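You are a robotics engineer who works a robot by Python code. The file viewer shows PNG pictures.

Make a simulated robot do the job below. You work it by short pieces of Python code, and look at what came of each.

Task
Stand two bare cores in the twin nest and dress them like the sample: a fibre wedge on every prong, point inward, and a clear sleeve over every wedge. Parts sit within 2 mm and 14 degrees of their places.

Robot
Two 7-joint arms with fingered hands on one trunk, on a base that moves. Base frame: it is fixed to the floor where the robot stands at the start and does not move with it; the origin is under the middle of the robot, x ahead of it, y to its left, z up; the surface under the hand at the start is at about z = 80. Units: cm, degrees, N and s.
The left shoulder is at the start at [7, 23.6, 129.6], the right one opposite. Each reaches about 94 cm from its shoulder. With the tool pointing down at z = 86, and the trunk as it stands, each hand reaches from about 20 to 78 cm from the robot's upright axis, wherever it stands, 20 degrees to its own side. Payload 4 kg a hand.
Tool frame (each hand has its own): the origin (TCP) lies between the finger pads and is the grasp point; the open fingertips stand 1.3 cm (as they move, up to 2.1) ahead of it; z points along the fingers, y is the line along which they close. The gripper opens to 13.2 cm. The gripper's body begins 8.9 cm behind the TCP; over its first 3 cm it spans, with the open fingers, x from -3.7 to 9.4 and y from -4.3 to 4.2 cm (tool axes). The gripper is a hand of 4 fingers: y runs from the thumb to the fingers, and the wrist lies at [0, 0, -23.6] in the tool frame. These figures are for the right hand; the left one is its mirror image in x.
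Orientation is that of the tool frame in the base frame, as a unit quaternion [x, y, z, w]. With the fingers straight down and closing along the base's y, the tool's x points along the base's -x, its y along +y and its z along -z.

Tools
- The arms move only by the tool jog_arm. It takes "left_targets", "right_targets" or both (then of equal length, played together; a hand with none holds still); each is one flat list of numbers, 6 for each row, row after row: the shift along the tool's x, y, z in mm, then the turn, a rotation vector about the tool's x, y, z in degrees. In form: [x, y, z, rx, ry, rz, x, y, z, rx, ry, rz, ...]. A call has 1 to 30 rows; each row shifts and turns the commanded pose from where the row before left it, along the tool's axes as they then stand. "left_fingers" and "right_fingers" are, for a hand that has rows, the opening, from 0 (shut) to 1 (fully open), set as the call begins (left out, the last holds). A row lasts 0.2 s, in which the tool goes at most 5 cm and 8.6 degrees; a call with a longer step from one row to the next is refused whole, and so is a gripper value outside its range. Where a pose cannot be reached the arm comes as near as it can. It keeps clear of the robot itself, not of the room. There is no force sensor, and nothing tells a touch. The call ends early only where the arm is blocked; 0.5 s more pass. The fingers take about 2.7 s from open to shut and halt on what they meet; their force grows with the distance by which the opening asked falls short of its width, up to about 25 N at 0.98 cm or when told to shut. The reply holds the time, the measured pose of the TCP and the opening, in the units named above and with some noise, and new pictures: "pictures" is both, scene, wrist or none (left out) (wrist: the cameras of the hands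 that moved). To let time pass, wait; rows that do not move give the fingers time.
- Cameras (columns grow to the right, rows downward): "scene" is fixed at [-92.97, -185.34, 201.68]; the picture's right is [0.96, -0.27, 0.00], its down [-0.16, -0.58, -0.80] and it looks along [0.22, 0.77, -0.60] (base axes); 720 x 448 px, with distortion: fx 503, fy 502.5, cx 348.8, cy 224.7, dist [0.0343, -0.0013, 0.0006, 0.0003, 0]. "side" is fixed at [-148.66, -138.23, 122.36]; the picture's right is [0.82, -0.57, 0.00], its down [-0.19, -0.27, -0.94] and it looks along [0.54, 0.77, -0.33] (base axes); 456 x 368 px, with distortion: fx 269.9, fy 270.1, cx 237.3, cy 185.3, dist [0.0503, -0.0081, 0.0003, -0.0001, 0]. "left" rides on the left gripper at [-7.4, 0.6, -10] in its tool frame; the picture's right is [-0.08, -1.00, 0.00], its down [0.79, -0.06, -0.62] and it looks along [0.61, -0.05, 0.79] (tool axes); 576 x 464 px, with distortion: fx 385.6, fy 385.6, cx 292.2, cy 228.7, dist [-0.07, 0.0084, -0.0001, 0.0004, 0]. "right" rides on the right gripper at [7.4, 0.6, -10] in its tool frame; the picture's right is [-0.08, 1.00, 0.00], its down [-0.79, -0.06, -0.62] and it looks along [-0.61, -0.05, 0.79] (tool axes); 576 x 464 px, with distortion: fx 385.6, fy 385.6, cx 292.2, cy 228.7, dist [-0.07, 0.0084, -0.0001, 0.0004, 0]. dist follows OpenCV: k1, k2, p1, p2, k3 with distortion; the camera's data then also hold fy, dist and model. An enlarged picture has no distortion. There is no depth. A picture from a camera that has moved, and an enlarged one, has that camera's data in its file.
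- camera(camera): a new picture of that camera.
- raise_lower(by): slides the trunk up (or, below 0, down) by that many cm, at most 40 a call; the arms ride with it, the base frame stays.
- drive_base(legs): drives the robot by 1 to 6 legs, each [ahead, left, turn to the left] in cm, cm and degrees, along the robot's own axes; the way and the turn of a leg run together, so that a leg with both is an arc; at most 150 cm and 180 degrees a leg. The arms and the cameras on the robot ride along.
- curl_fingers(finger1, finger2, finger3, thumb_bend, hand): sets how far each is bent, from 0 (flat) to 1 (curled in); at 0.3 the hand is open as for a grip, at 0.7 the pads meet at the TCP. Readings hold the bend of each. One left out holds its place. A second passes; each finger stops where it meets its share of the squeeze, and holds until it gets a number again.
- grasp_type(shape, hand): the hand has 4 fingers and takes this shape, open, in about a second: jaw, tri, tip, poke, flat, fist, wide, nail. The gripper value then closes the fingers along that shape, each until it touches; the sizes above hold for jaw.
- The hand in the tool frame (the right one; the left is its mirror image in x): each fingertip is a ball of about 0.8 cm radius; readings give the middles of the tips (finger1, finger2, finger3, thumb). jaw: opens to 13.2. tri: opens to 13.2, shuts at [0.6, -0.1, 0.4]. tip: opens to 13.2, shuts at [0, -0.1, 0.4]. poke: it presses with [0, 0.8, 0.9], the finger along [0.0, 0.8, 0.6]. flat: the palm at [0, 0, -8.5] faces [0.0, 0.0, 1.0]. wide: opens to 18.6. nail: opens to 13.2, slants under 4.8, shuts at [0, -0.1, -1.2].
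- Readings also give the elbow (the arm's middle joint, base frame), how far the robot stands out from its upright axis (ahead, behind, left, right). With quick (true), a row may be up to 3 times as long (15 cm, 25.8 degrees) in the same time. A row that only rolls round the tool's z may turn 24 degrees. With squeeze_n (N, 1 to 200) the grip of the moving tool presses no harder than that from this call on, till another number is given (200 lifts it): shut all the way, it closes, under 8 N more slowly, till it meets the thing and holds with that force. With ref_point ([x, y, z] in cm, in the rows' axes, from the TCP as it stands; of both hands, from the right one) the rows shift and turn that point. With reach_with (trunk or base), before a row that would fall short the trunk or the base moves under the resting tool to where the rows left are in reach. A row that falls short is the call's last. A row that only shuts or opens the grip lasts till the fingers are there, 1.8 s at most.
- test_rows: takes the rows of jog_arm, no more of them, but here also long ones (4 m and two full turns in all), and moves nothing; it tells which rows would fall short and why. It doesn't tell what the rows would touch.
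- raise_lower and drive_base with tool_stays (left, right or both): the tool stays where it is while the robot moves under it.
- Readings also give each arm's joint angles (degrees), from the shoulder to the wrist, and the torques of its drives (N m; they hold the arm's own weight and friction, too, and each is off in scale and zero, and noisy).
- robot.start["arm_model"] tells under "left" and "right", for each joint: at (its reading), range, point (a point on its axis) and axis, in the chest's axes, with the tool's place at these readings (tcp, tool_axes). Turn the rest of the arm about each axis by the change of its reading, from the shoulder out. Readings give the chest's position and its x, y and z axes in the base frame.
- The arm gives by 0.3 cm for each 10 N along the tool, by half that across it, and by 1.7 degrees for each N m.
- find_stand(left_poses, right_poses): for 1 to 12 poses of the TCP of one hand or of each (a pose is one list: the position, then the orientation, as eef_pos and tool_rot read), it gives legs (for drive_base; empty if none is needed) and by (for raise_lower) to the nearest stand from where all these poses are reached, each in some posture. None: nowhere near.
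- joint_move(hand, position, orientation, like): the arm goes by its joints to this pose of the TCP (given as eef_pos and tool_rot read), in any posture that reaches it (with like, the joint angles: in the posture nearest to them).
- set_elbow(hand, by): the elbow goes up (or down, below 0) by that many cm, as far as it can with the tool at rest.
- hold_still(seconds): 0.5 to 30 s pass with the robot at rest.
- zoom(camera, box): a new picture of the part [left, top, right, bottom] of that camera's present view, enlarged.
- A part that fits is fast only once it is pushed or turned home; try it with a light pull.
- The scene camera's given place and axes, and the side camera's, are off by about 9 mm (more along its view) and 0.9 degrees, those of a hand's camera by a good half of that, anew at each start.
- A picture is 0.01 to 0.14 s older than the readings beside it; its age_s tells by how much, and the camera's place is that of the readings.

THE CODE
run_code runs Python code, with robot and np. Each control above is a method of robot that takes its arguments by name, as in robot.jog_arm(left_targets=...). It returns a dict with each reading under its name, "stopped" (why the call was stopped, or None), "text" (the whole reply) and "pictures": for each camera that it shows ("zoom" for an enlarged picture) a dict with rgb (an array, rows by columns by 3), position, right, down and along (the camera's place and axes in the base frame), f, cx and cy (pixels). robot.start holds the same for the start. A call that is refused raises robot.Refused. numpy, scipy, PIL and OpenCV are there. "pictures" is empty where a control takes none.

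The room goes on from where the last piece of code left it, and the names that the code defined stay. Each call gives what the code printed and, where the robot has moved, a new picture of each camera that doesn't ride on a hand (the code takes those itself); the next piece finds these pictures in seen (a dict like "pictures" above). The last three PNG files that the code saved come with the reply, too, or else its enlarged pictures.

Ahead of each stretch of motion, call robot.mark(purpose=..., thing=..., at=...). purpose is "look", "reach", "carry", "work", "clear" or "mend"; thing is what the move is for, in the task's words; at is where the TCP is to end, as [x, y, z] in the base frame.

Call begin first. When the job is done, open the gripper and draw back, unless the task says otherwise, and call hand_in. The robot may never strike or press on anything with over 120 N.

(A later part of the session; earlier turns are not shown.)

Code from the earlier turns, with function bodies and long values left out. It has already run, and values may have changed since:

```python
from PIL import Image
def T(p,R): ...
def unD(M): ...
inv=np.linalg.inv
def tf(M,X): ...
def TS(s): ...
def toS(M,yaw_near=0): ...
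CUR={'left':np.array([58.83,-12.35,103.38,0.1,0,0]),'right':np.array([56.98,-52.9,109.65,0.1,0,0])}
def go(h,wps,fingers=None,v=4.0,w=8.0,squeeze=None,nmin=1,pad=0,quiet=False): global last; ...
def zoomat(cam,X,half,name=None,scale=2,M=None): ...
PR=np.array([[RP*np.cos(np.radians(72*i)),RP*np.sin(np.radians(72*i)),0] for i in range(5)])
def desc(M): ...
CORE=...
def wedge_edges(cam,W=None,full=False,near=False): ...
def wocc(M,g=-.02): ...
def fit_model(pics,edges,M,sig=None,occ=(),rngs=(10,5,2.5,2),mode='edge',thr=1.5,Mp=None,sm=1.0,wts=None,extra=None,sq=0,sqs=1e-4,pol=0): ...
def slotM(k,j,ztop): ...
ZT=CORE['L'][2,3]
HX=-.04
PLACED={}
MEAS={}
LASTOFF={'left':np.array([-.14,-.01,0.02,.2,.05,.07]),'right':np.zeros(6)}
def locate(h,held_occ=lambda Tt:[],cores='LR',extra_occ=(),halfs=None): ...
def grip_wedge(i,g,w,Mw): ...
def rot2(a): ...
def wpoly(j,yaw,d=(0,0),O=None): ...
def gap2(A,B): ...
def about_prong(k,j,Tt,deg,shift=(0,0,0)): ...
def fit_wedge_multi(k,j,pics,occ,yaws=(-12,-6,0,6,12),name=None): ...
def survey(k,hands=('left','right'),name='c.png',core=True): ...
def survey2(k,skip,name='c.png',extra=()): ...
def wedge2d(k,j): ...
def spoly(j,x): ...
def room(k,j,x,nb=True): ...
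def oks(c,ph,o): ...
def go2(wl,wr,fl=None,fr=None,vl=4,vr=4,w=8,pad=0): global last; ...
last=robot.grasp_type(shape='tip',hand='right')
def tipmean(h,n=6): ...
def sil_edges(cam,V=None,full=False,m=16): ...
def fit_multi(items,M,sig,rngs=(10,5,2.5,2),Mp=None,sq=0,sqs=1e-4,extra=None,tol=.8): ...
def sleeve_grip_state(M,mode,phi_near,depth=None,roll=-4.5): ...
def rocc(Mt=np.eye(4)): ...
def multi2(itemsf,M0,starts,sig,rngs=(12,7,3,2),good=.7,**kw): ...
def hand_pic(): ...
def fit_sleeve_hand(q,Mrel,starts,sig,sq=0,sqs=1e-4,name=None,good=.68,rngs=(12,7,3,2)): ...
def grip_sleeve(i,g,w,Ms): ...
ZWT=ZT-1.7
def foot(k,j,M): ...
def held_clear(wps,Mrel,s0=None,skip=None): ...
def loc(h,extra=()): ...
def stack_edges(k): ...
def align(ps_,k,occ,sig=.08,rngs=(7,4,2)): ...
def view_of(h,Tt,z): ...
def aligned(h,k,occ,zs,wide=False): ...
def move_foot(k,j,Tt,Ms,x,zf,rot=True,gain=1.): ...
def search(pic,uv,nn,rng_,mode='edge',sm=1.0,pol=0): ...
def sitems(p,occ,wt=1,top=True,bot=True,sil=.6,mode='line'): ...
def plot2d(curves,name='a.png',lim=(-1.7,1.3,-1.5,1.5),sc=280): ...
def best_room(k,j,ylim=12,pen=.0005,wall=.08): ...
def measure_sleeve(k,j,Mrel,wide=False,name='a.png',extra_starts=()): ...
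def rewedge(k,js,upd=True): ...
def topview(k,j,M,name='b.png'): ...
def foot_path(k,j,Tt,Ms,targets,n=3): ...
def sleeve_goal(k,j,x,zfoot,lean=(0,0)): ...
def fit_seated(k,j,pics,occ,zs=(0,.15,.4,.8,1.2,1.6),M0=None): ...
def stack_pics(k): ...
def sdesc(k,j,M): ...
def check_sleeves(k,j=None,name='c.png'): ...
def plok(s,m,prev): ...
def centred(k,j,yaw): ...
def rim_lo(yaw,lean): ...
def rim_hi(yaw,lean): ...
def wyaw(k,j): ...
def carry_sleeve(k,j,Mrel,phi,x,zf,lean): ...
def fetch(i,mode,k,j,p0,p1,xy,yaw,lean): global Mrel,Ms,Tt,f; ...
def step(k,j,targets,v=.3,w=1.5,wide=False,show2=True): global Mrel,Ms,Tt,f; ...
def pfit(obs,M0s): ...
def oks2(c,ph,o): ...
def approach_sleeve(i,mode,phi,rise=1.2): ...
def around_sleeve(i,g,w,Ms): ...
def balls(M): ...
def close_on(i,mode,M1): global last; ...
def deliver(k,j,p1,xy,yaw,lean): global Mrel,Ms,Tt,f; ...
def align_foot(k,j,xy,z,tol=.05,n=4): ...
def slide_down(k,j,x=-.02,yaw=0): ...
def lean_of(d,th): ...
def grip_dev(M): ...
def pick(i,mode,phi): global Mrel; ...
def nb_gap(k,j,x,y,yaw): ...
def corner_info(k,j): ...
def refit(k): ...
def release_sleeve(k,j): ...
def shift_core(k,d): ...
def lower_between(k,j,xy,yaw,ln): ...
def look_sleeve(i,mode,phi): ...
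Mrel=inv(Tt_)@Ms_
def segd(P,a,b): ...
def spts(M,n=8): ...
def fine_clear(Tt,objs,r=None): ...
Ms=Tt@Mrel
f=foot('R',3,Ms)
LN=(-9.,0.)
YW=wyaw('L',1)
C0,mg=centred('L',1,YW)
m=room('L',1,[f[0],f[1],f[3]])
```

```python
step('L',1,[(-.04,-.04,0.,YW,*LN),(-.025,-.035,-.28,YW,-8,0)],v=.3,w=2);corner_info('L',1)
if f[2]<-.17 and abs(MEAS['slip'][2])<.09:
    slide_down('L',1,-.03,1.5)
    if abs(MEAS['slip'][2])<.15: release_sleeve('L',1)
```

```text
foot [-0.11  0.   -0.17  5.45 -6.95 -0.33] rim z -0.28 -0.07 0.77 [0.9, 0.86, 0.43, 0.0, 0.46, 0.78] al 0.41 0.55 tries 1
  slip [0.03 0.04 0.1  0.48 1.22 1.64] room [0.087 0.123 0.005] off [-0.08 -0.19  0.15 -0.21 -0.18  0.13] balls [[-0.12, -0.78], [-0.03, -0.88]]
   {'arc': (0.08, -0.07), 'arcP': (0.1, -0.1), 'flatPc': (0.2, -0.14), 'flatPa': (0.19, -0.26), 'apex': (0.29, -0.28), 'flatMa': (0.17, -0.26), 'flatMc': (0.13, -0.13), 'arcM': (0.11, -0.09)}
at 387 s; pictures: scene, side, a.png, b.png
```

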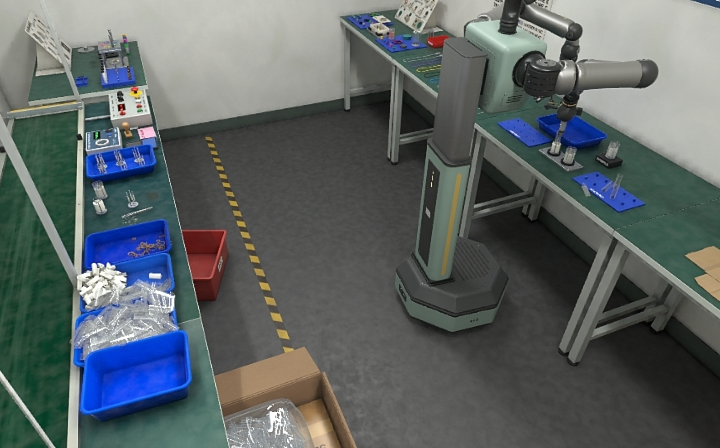

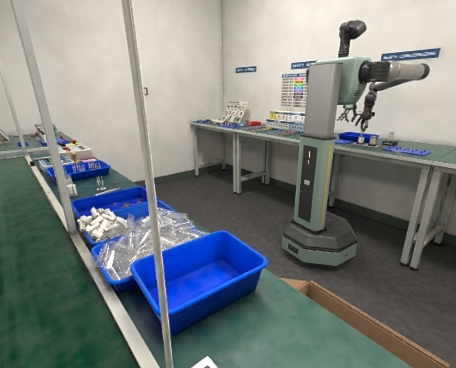

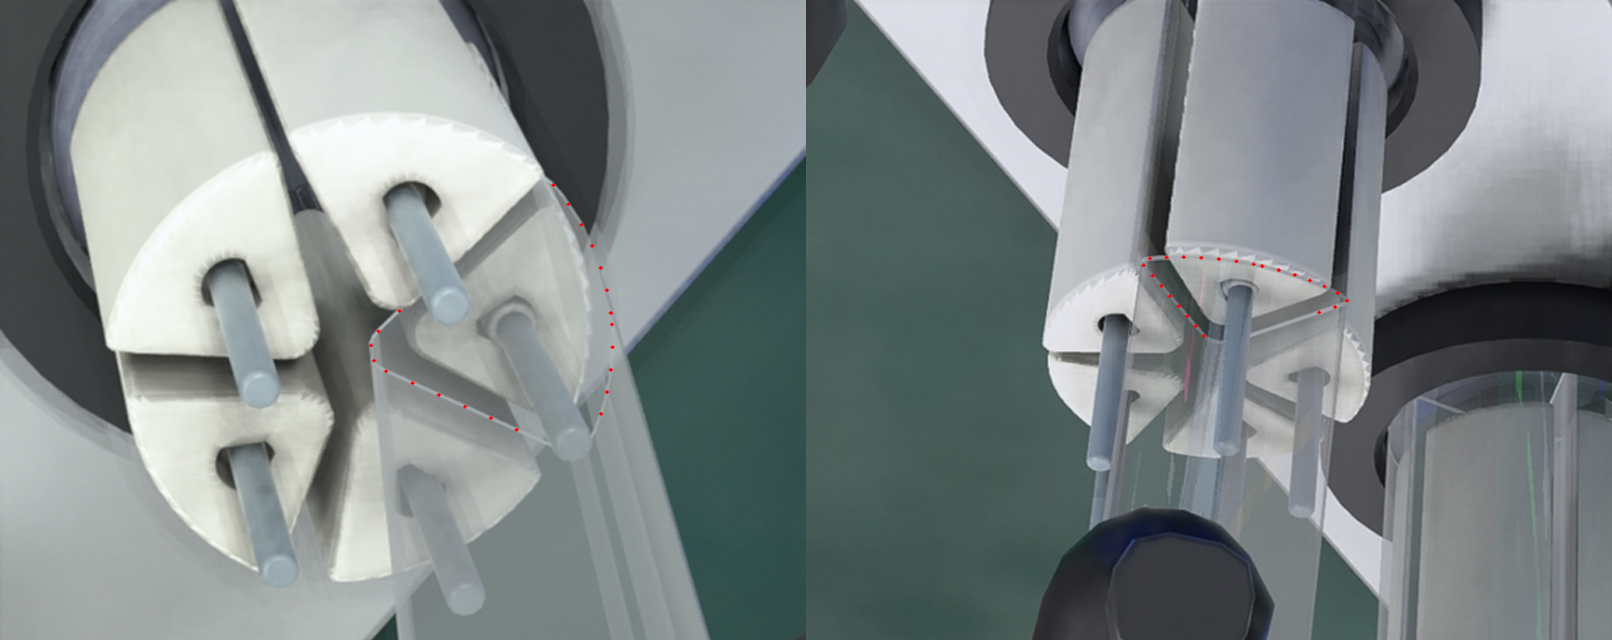

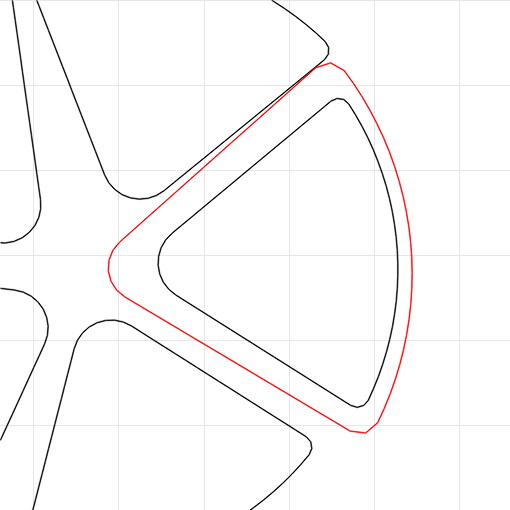

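```python
pr,pl=MEAS['pics'];ro=MEAS['ro'];k='L'
for j in range(5):
    M0_=PLACED[(k,j)];o2=ro+[wocc(W_) for q,W_ in PLACED.items() if q!=(k,j)]+[('cap',tf(CORE[k],c),tf(CORE[k],c+[0,0,-1.6]),.16) for c in PR]
    best=None
    for dz in(0,-.1,-.2):
        M_,info=fit_model([pr,pl],wedge_edges,T([0,0,dz],np.eye(3))@M0_,sig=[.06,.06,.1,2.,2.,4],occ=o2,rngs=(9,5,3,2),thr=1)
        if best is None or info['inl']>best[1]['inl']: best=M_,info
    print('  wedge',j,desc(inv(slotM(k,j,ZT))@best[0]@T([HX,0,0],np.eye(3))).round(2),best[1]['per'])
c=tf(slotM('L',1,ZWT),[0,0,0])
za=zoomat('right',c,36);zb=zoomat('left',c,36)
Image.fromarray(np.hstack([np.array(Image.fromarray(z['rgb']).resize((900,725))) for z in (za,zb)])).save('a.png');print(last['right_grip_width'])
```

```text
wedge 0 [-0.02 -0.06 -1.66  3.18 -0.06 -0.23] [0.63, 0.82]
  wedge 1 [-0.04  0.02 -1.95  0.96 -2.06  0.44] [0.44, 0.44]
  wedge 2 [ 0.   -0.05 -1.66  3.52  0.08  0.23] [0.58, 0.63]
  wedge 3 [ -0.03  -0.02  -1.68 -10.4    0.1   -0.1 ] [0.66, 0.82]
  wedge 4 [ 0.03 -0.01 -1.68 -7.27 -0.62 -0.04] [0.71, 0.58]
1.34
at 387 s; pictures: a.png
```

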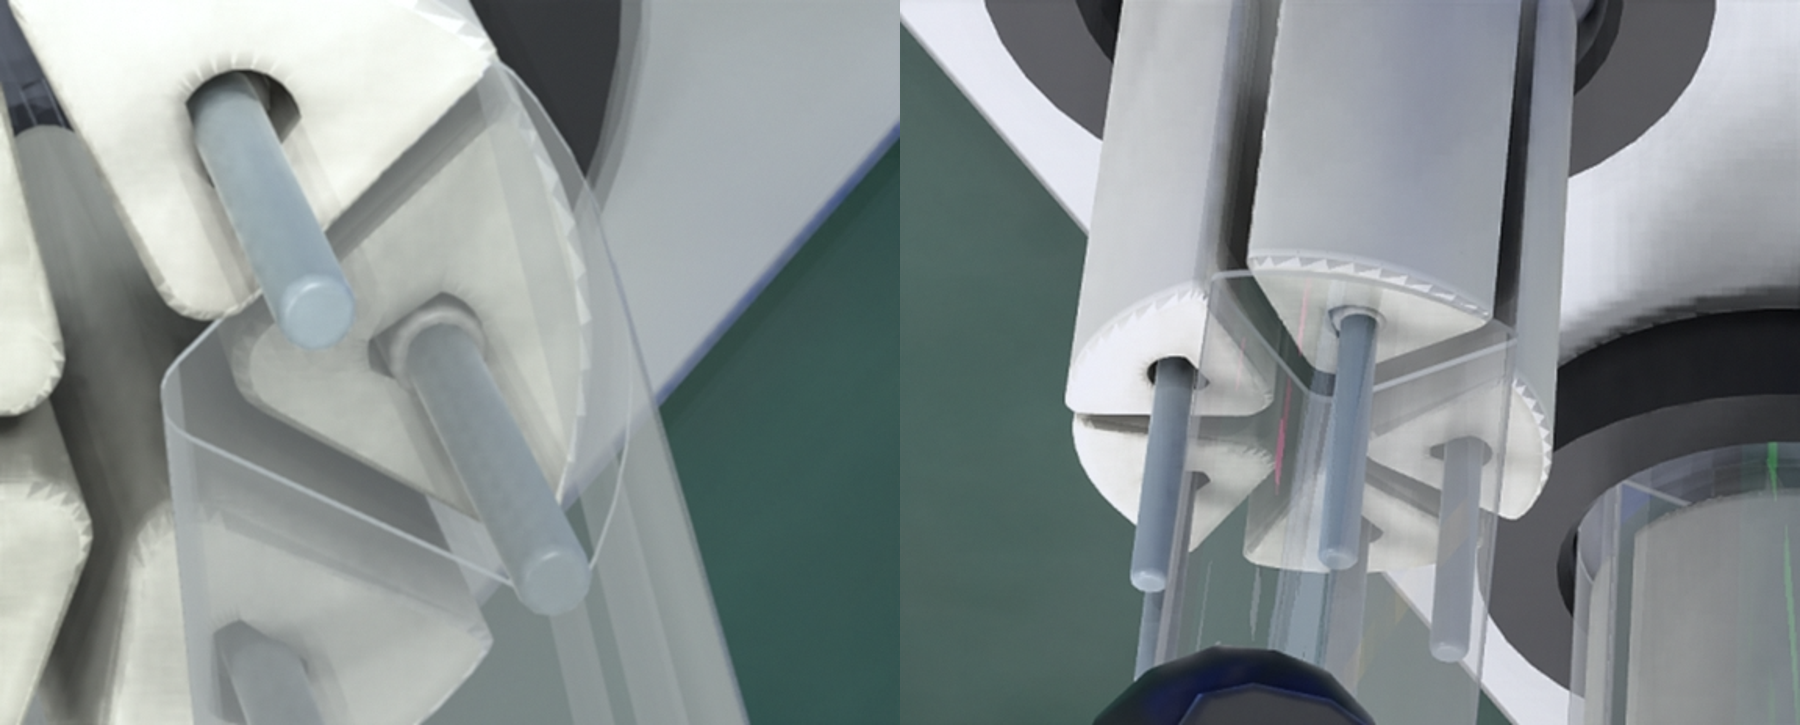

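```python
robot.mark(purpose='mend',thing='clear sleeve',at=[float(x) for x in CUR['right'][:3]+[0,0,.55]])
step('L',1,[(f[0]+.02,f[1],.36,f[3],f[4],f[5])],v=.3,w=2);rewedge('L',[1,0,2]);corner_info('L',1)
```

```text
foot [ 0.14 -0.06  0.26  5.78 -9.86  0.24] rim z 0.09 0.4 0.64 [0.81, 0.64, 0.09, 0.0, 0.31, 0.76] al 0.43 0.53 tries 2
  slip [-0.04  0.   -0.11 -0.82 -2.87 -0.04] room [-0.048  0.196  0.212] off [-0.13 -0.25  0.12  0.11 -0.18  0.06] balls [[-0.11, -0.74], [-0.02, -0.68]]
  wedge 1 [ 0.08 -0.   -1.74  0.44 -0.37  0.06] [0.59, 0.68]
  wedge 0 [-0.02 -0.06 -1.66  3.36 -0.14 -0.47] [0.57, 0.68]
  wedge 2 [ 0.02 -0.04 -1.66  4.31  0.03  0.3 ] [0.66, 0.48]
   {'arc': (0.22, 0.4), 'arcP': (0.14, 0.34), 'flatPc': (0.1, 0.28), 'flatPa': (-0.0, 0.12), 'apex': (0.16, 0.09), 'flatMa': (0.16, 0.13), 'flatMc': (0.1, 0.33), 'arcM': (0.3, 0.38)}
at 388 s; pictures: scene, side, a.png, b.png
```

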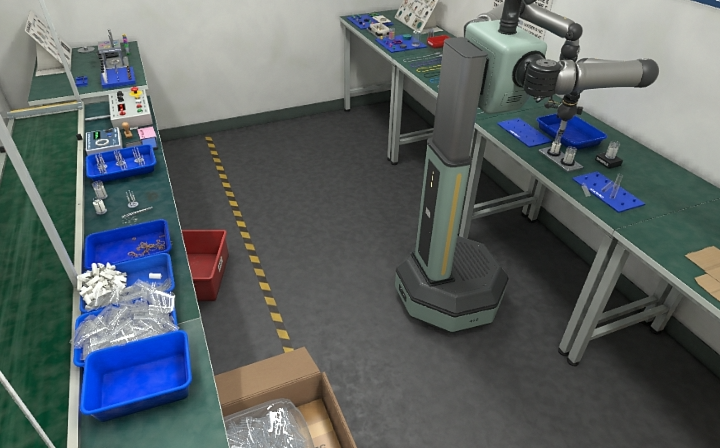

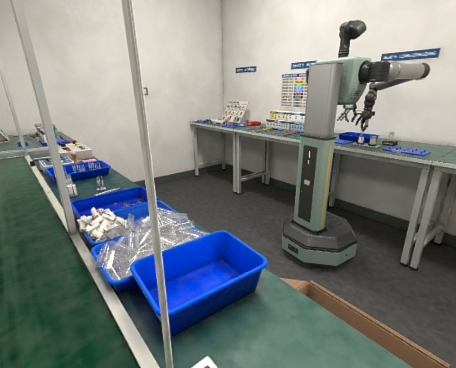

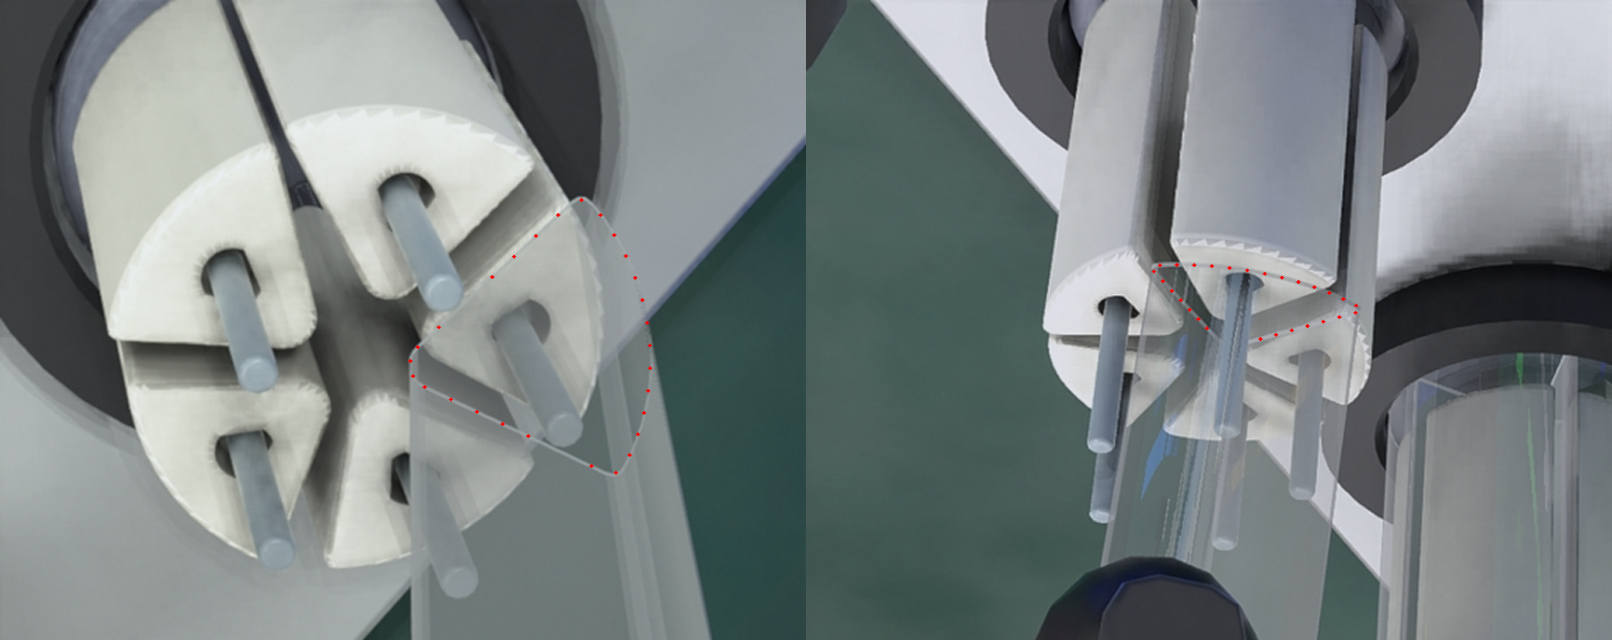

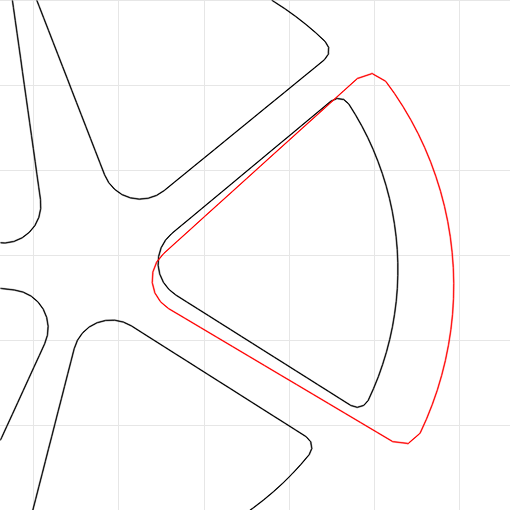

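```python
step('L',1,[(f[0],f[1],.42,f[3],f[4],f[5]),(-.03,0.0,.40,1.,-9.5,0)],v=.3,w=2);rewedge('L',[1,0,2]);corner_info('L',1);topview('L',1,Ms);print(room('L',1,[f[0],f[1],f[3]]))
```

```text
foot [ 0.08  0.1   0.41  1.   -9.38 -0.06] rim z 0.25 0.55 0.68 [0.64, 0.83, 0.5, 0.0, 0.43, 0.71] al 0.51 0.61 tries 1
  slip [ 0.   -0.01 -0.02 -0.03 -0.02  0.02] room [0.029 0.286 0.089] off [-0.13 -0.1   0.15  0.1  -0.03  0.16] balls [[-0.1, -0.72], [-0.01, -0.67]]
  wedge 1 [ 0.08 -0.01 -1.7   0.86 -0.41 -0.04] [0.63, 0.63]
  wedge 0 [-0.02 -0.05 -1.67  3.32 -0.15  0.07] [0.53, 0.79]
  wedge 2 [ 0.01 -0.03 -1.66  4.27  0.02  0.31] [0.65, 0.52]
   {'arc': (0.17, 0.55), 'arcP': (0.23, 0.51), 'flatPc': (0.21, 0.46), 'flatPa': (0.19, 0.28), 'apex': (0.21, 0.25), 'flatMa': (0.05, 0.28), 'flatMc': (0.03, 0.46), 'arcM': (0.12, 0.51)}
[np.float64(0.03215778175438136), np.float64(0.280755568067235), np.float64(0.090884259760033)]
at 389 s; pictures: scene, side, a.png, b.png
```

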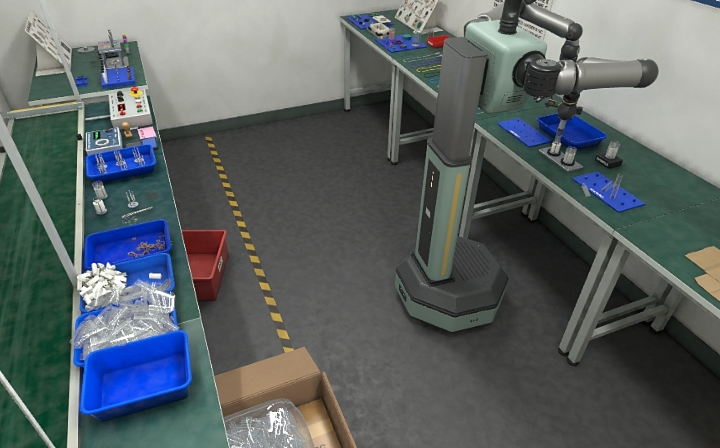

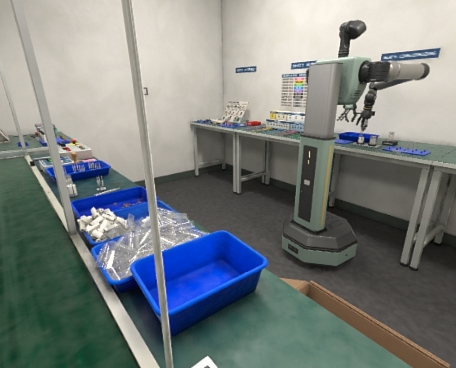

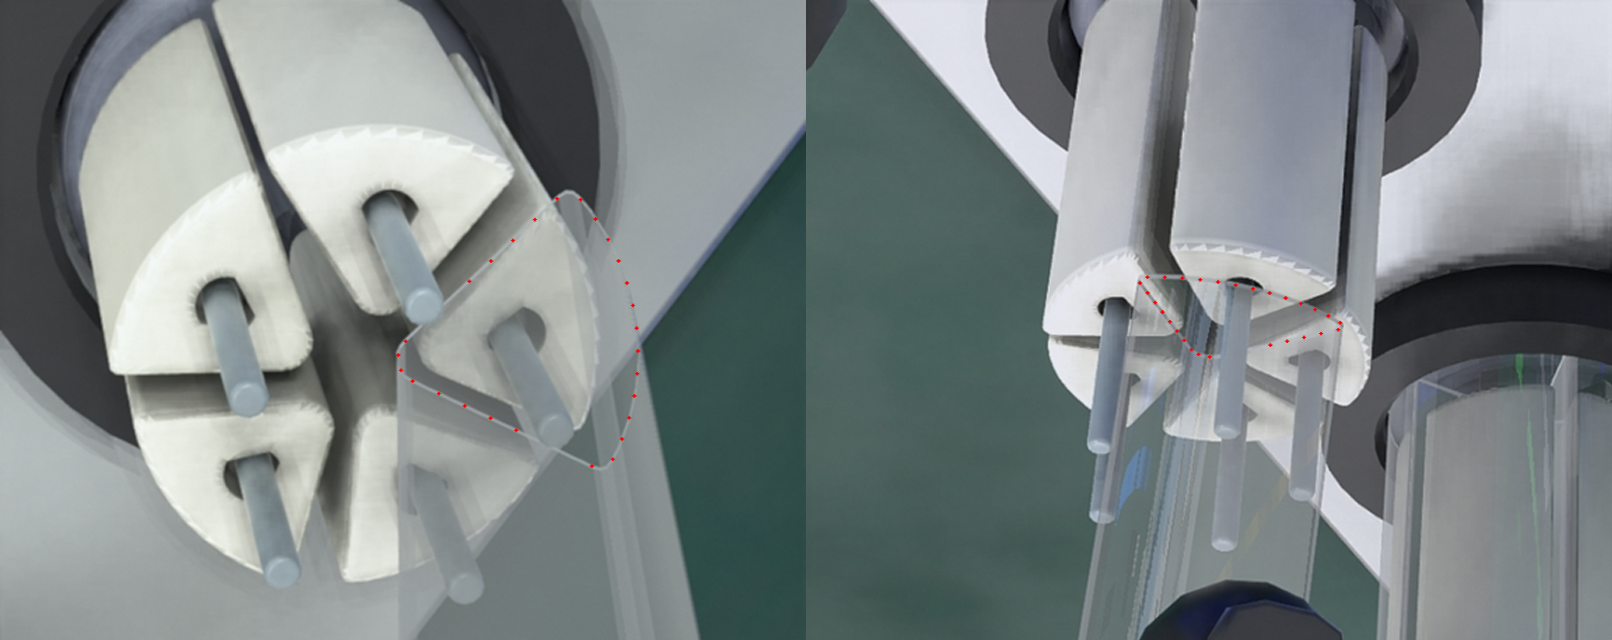

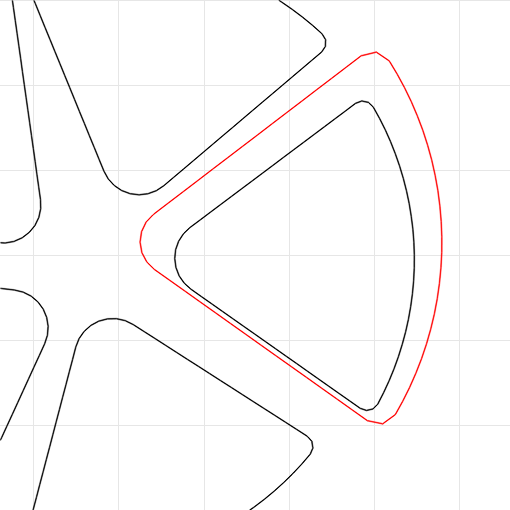

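```python
robot.mark(purpose='carry',thing='clear sleeve',at=[float(x) for x in CUR['right'][:3]+[0,0,-3]])
ok=align_foot('L',1,(-.05,-.01),.3,tol=.04,n=3);print(ok);corner_info('L',1);print(room('L',1,[f[0],f[1],f[3]]))
```

```text
foot [-0.05  0.06  0.32  1.14 -9.35 -0.09] rim z 0.16 0.46 0.68 [0.64, 0.87, 0.45, 0.0, 0.46, 0.68] al 0.55 0.67 tries 1
  slip [ 0.    0.   -0.    0.01  0.    0.05] room [0.031 0.184 0.038] off [-0.18 -0.07  0.17  0.19 -0.    0.16] balls [[-0.1, -0.72], [-0.01, -0.66]]
  foot [-0.01 -0.01  0.24  1.08 -9.33 -0.09] rim z 0.09 0.38 0.65 [0.71, 0.86, 0.5, 0.0, 0.38, 0.5] al 0.55 0.71 tries 1
  slip [-0.    0.    0.01 -0.01 -0.01 -0.04] room [0.082 0.144 0.12 ] off [-0.14 -0.05  0.11  0.18  0.03  0.18] balls [[-0.11, -0.73], [-0.01, -0.67]]
True
   {'arc': (0.07, 0.38), 'arcP': (0.1, 0.34), 'flatPc': (0.18, 0.29), 'flatPa': (0.19, 0.11), 'apex': (0.3, 0.09), 'flatMa': (0.19, 0.11), 'flatMc': (0.17, 0.29), 'arcM': (0.1, 0.34)}
[np.float64(0.08152812042182789), np.float64(0.14381785354590498), np.float64(0.11974197920005564)]
at 391 s; pictures: scene, side, a.png, b.png
```

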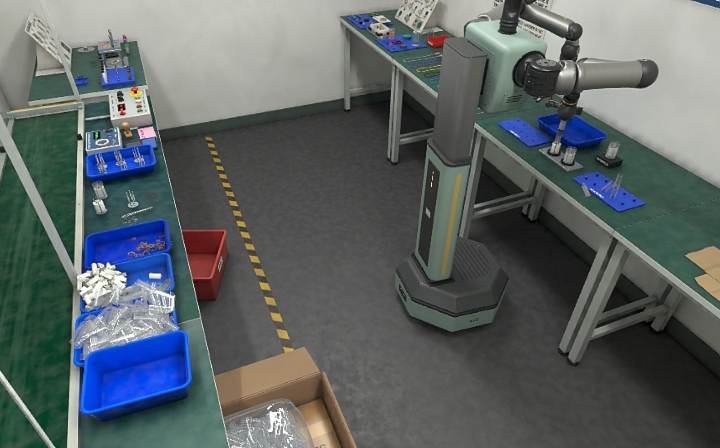

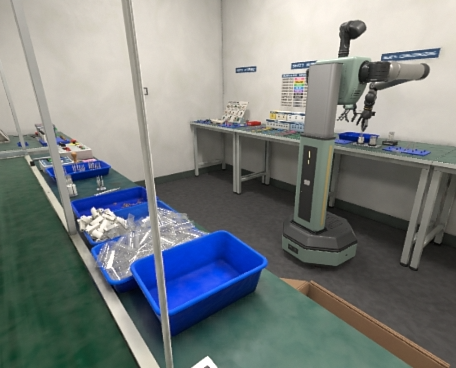

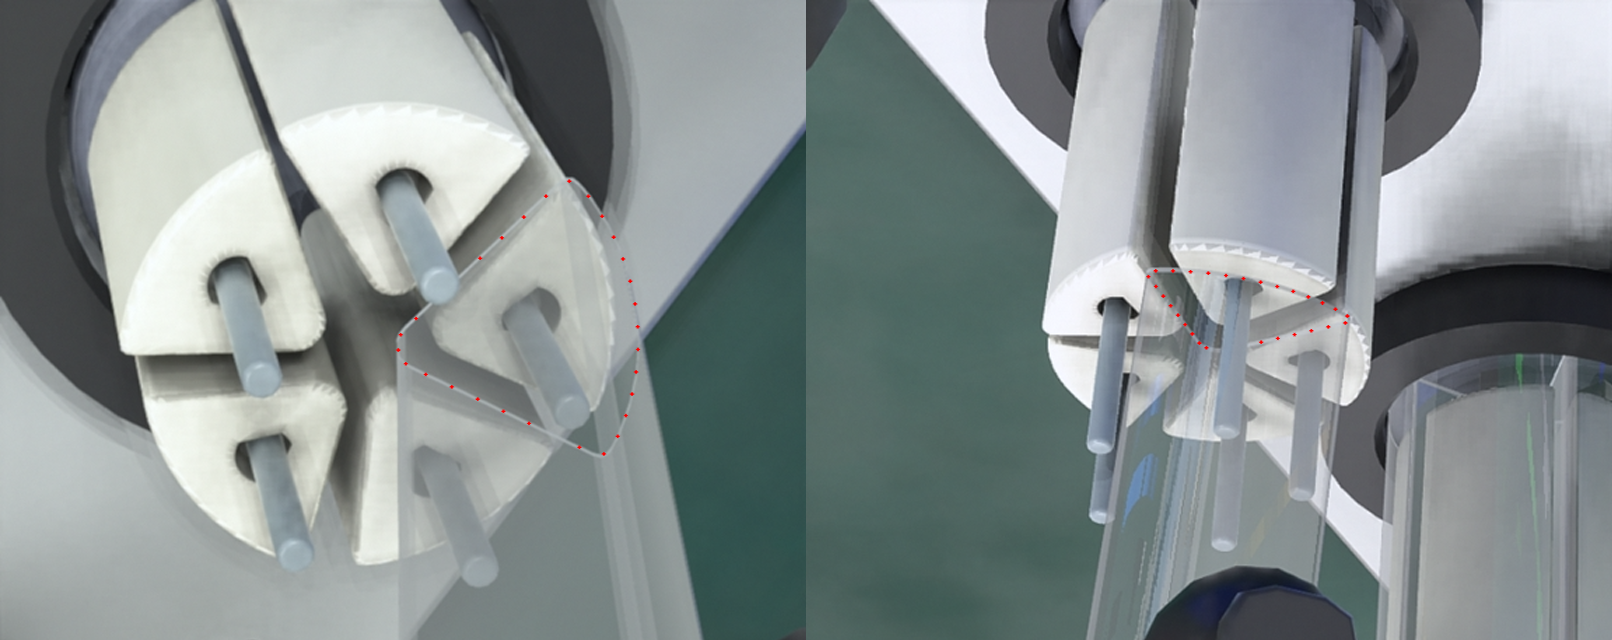

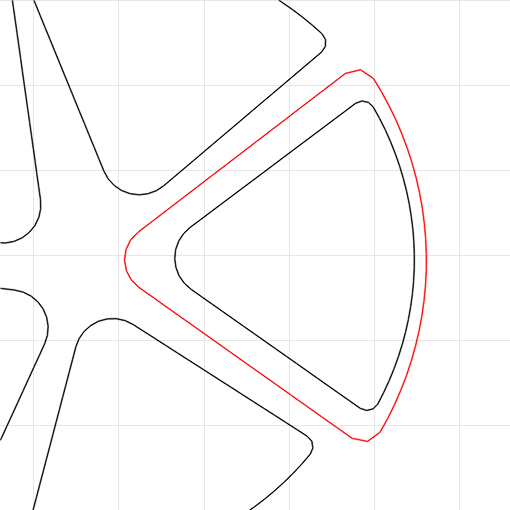

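```python
step('L',1,[(-.02,-.01,-.02,1,-9.3,0)],v=.3,w=2);rewedge('L',[1]);corner_info('L',1)
```

```text
foot [-0.1  -0.03  0.1   1.04 -9.36 -0.05] rim z -0.06 0.24 0.75 [0.95, 0.76, 0.45, 0.0, 0.36, 0.75] al 0.55 0.69 tries 1
  slip [-0.    0.01  0.01 -0.04 -0.02 -0.04] room [-0.003  0.08   0.084] off [-0.17 -0.13  0.22  0.26 -0.01  0.25] balls [[-0.11, -0.74], [-0.02, -0.68]]
  wedge 1 [ 0.08 -0.01 -1.69  0.44 -0.24 -0.09] [0.54, 0.7]
   {'arc': (-0.02, 0.24), 'arcP': (0.04, 0.2), 'flatPc': (0.22, 0.15), 'flatPa': (0.22, -0.03), 'apex': (0.38, -0.06), 'flatMa': (0.26, -0.03), 'flatMc': (0.23, 0.15), 'arcM': (0.04, 0.2)}
at 391 s; pictures: scene, side, a.png, b.png
```

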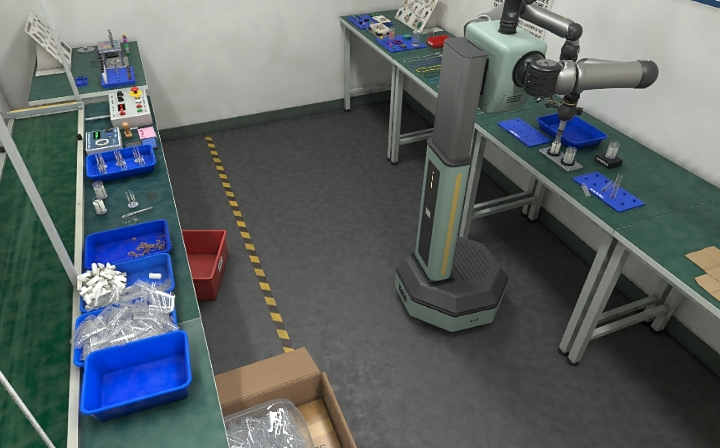

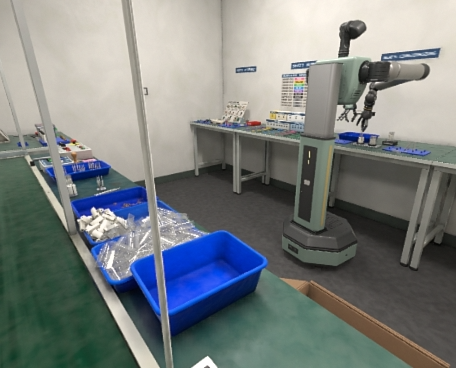

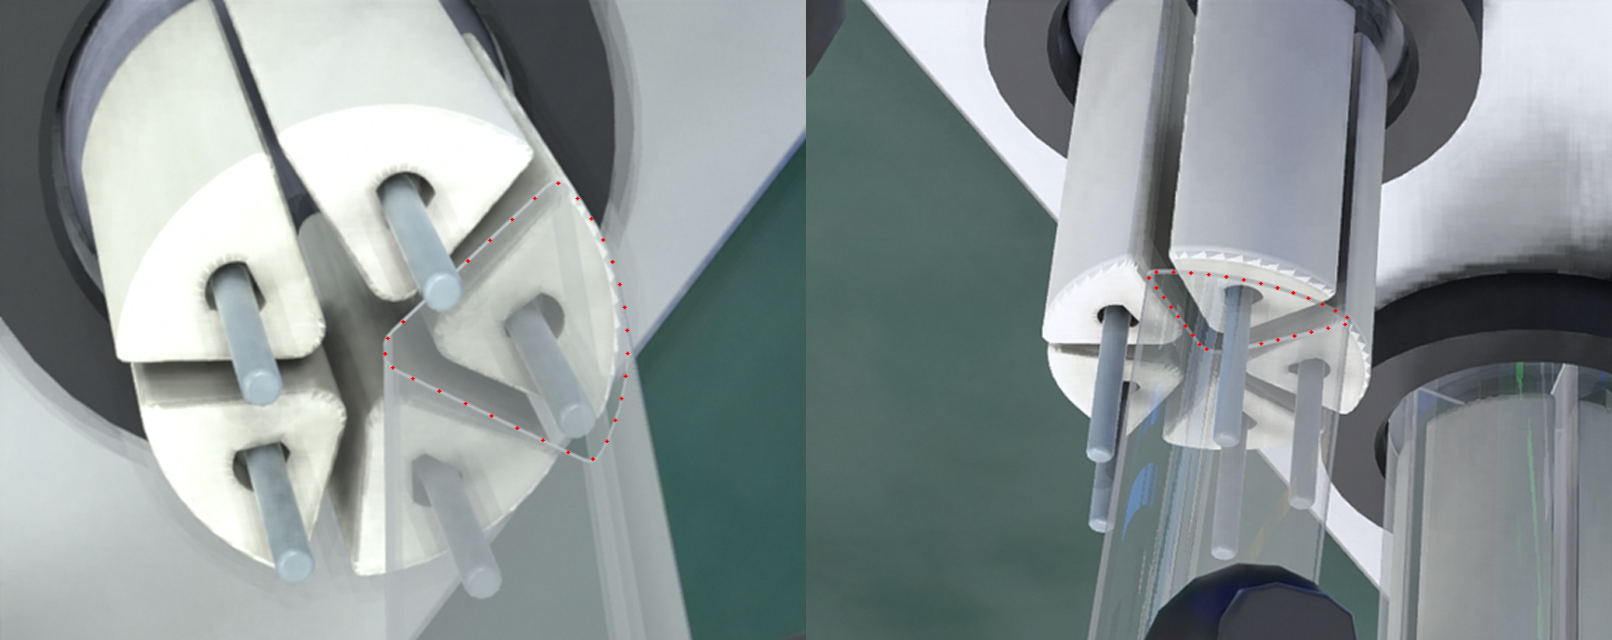

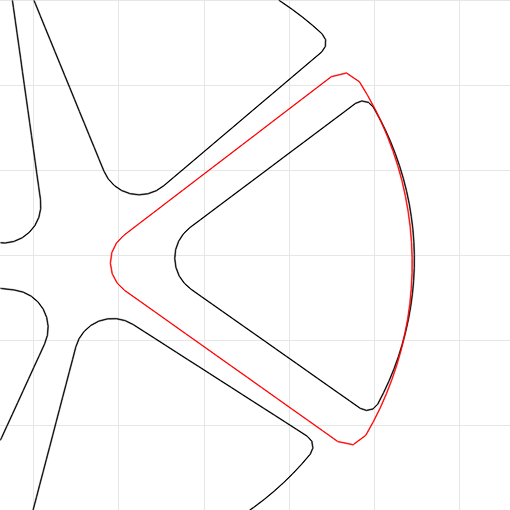

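```python
step('L',1,[(-.08,-.02,-.03,1,-9.3,0),(.06,-.01,-.03,1,-9.3,0)],v=.3,w=2);rewedge('L',[1]);corner_info('L',1)
```

```text
foot [ -0.03  -0.01  -0.06   1.05 -10.37  -0.45] rim z -0.24 0.09 0.82 [0.94, 0.9, 0.35, 0.0, 0.29, 0.93] al 0.49 0.64 tries 1
  slip [-0.01 -0.    0.04  0.48 -0.41  0.16] room [0.057 0.128 0.111] off [-0.26 -0.32  0.13  0.15 -0.7   0.26] balls [[-0.12, -0.79], [-0.01, -0.82]]
  wedge 1 [ 0.08 -0.   -1.71  0.2   0.26 -0.05] [0.5, 0.57]
   {'arc': (0.05, 0.09), 'arcP': (0.07, 0.04), 'flatPc': (0.19, -0.01), 'flatPa': (0.19, -0.21), 'apex': (0.32, -0.24), 'flatMa': (0.2, -0.21), 'flatMc': (0.18, -0.02), 'arcM': (0.09, 0.04)}
at 392 s; pictures: scene, side, a.png, b.png
```

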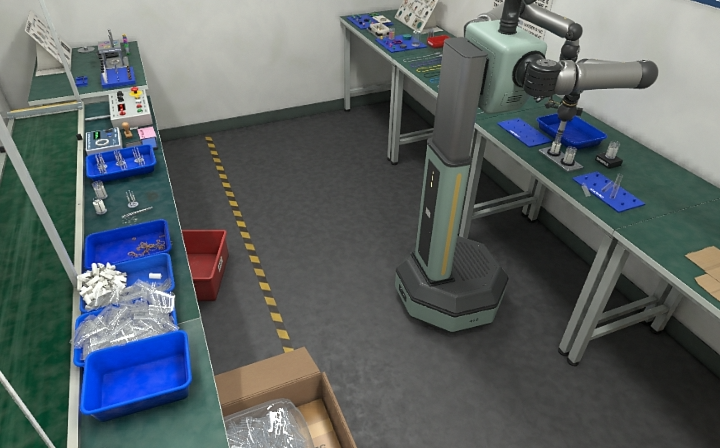

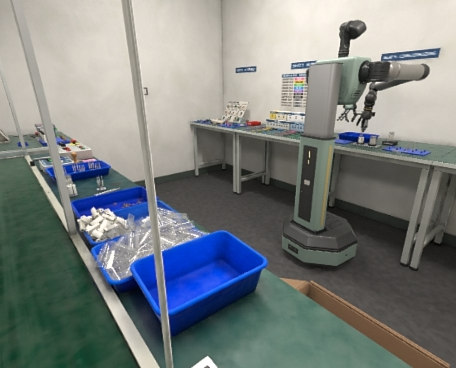

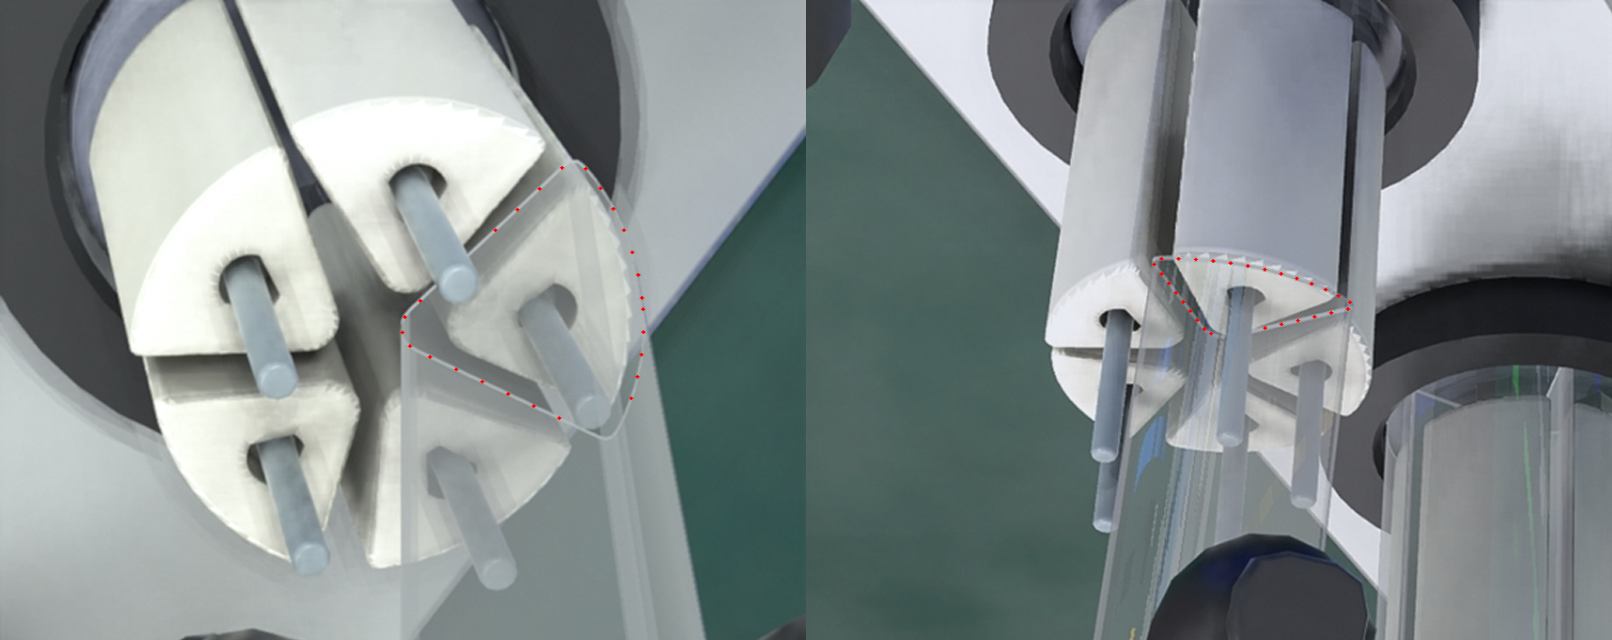

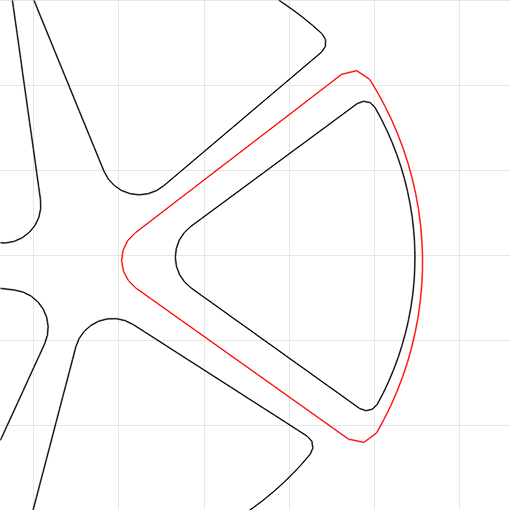

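```python
def core_tilt(k):
    ro=MEAS['ro'];keep=LASTOFF['left'].copy();n,Th=locate('left',cores='',extra_occ=ro);LASTOFF['left']=keep
    p=view_of('left',Th,zoomat('left',CORE[k][:3,3]+[0,0,-2.4],70));c=CORE[k][:3,3]+[0,0,-1.7];M0=T(c,np.eye(3));E0=stack_edges(k)
    def E(cl): P,t=E0(cl+c);return P-c,t
    M,info=fit_multi([(p,E,'edge',1.,1,ro)],M0,[.2,.2,.01,2,2,2],rngs=(12,7,4,2));print('stack',unD(inv(M0)@M).round(2),info['inl'])
    return p
p=core_tilt('L');print(LASTOFF,last['right_eef_pos'] if 'right_eef_pos' in last else None,CUR['right'].round(2))
print(toS(TS(CUR['right']),CUR['right'][3]))
```

```text
L168 fit 0.72 275 tool-cmd [-0.17  0.17 -0.02  0.12 -0.09 -0.06]
stack [ 0.01  0.01 -0.01 -0.5   0.53  0.04] 0.69
{'left': array([-0.262,  0.079,  0.166,  0.026,  0.248, -0.525]), 'right': array([-0.259, -0.315,  0.127,  0.147, -0.703,  0.263])} [54.61, -17.89, 92.42] [ 54.64 -17.78  92.3  -42.65 -12.21   0.55]
[ 54.639 -17.778  92.297 -42.65  -12.215   0.553]
at 392 s; pictures: 2172_zoom.png, 2173_zoom.png, 2175_zoom.png
```

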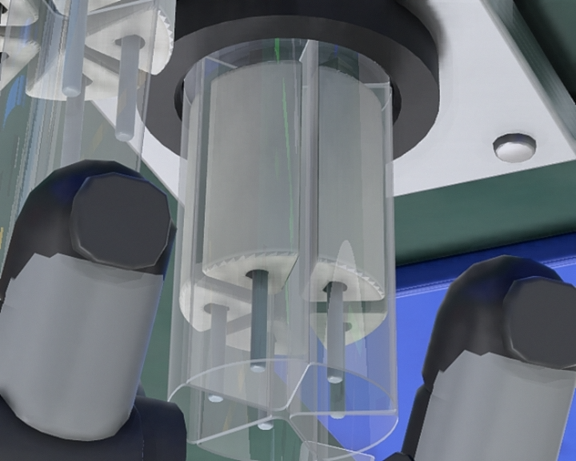

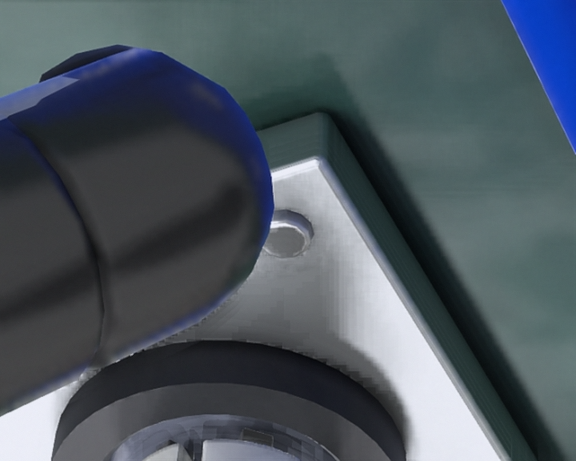

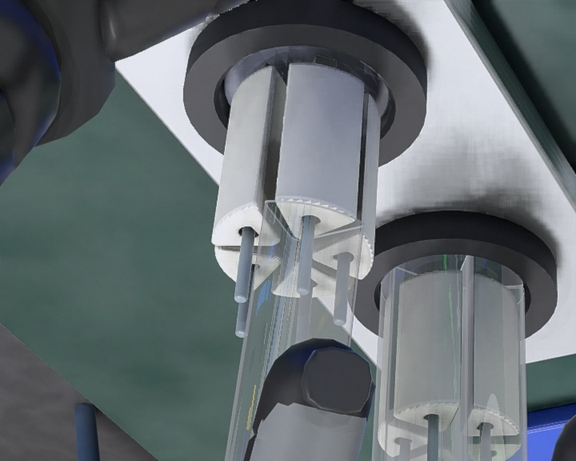

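```python
w=CUR['right'].copy();w[2]+=.14;go('right',[w],v=.3,pad=1,quiet=True)
LASTOFF['right']=np.array([-.16,-.14,.17,.2,-.1,.2]);LASTOFF['left']=np.array([-.17,.17,-.02,.12,-.09,-.06])
Tt,Ms,f=measure_sleeve('L',1,Mrel);Mrel=inv(Tt)@Ms;rewedge('L',[1]);corner_info('L',1);topview('L',1,Ms)
```

```text
foot [ 0.03 -0.   -0.02  1.08 -9.49  0.03] rim z -0.18 0.12 0.54 [0.6, 0.87, 0.43, 0.0, 0.38, 0.25] al 0.44 0.63 tries 6
  slip [ 0.   -0.02 -0.08 -0.4   0.25  0.17] room [0.117 0.173 0.136] off [-0.24 -0.15  0.12  0.01 -0.05  0.19] balls [[-0.1, -0.71], [0.02, -0.76]]
  wedge 1 [ 0.08 -0.02 -1.69  2.06 -0.08 -0.28] [0.48, 0.61]
   {'arc': (0.11, 0.12), 'arcP': (0.14, 0.07), 'flatPc': (0.15, 0.02), 'flatPa': (0.17, -0.15), 'apex': (0.26, -0.18), 'flatMa': (0.14, -0.15), 'flatMc': (0.15, 0.03), 'arcM': (0.1, 0.08)}
at 392 s; pictures: scene, side, a.png, b.png
```

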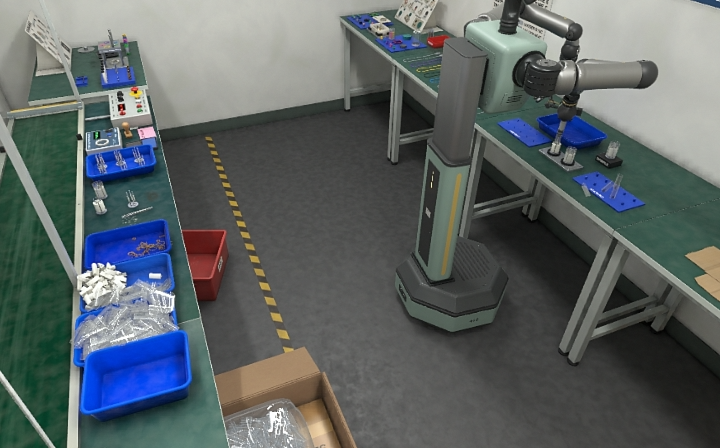

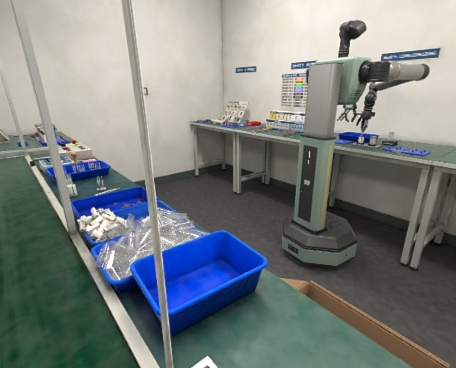

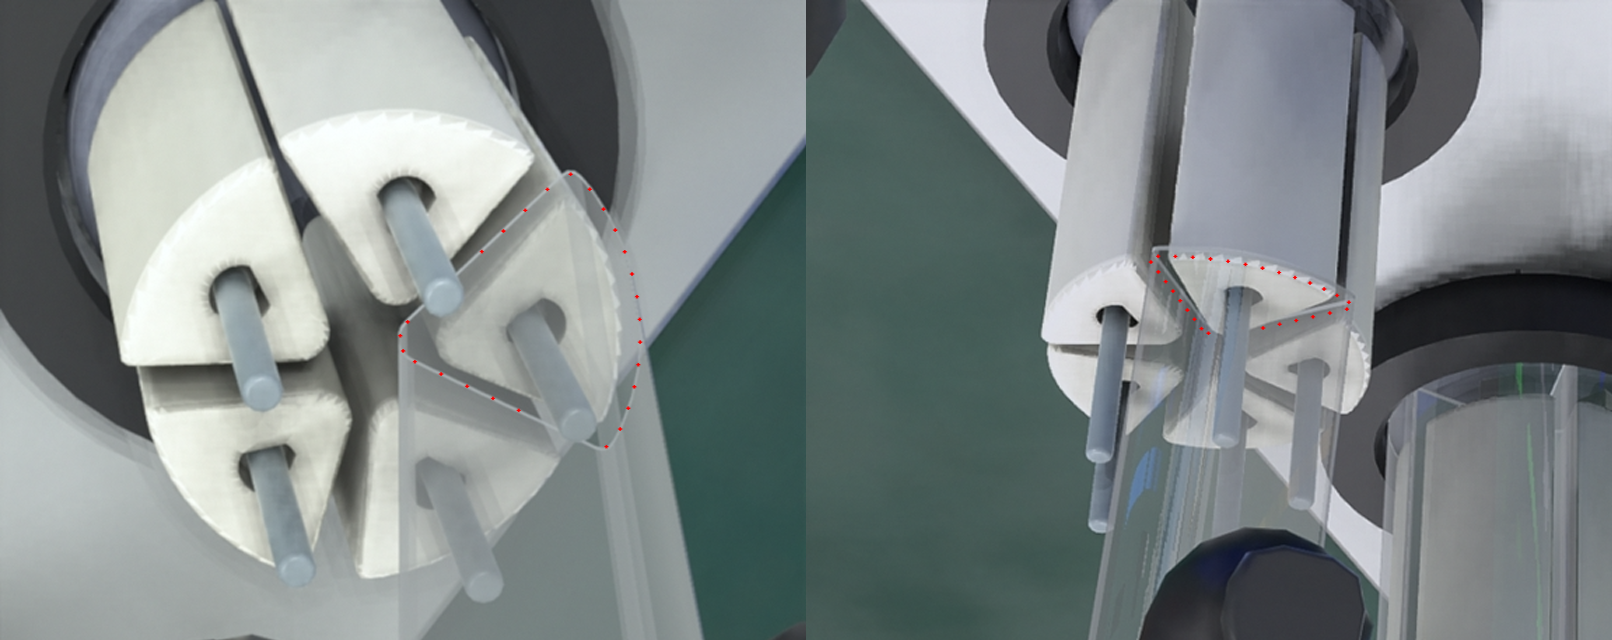

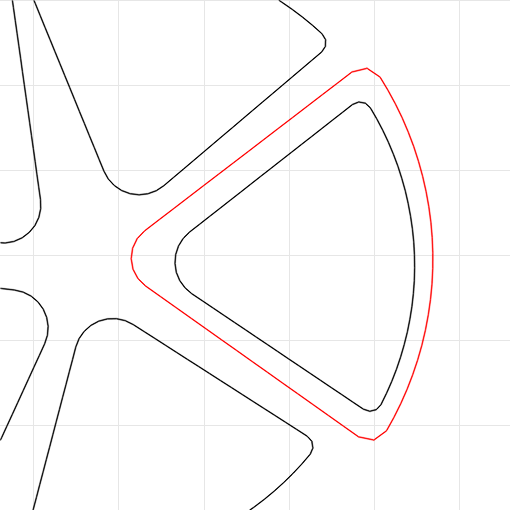

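```python
step('L',1,[(.08,0,-.05,1.5,-9.3,0),(.09,0,-.3,1.5,-8.5,0)],v=.3,w=2);rewedge('L',[1],upd=False);corner_info('L',1)
```

```text
foot [ 0.05 -0.01 -0.25  1.5  -7.32 -0.53] rim z -0.37 -0.14 0.57 [0.58, 0.71, 0.36, 0.0, 0.23, 0.59] al 0.39 0.63 tries 1
  slip [ 0.02 -0.04 -0.03  0.78  1.41  0.34] room [0.121 0.185 0.164] off [-0.16 -0.12  0.22 -0.33 -0.29  0.03] balls [[-0.08, -0.64], [0.05, -0.77]]
  wedge 1 [ 0.08 -0.01 -1.68  0.99  0.22 -0.29] [0.63, 0.67]
   {'arc': (0.14, -0.14), 'arcP': (0.16, -0.17), 'flatPc': (0.13, -0.21), 'flatPa': (0.15, -0.35), 'apex': (0.23, -0.37), 'flatMa': (0.12, -0.35), 'flatMc': (0.13, -0.22), 'arcM': (0.14, -0.18)}
at 393 s; pictures: scene, side, a.png, b.png
```

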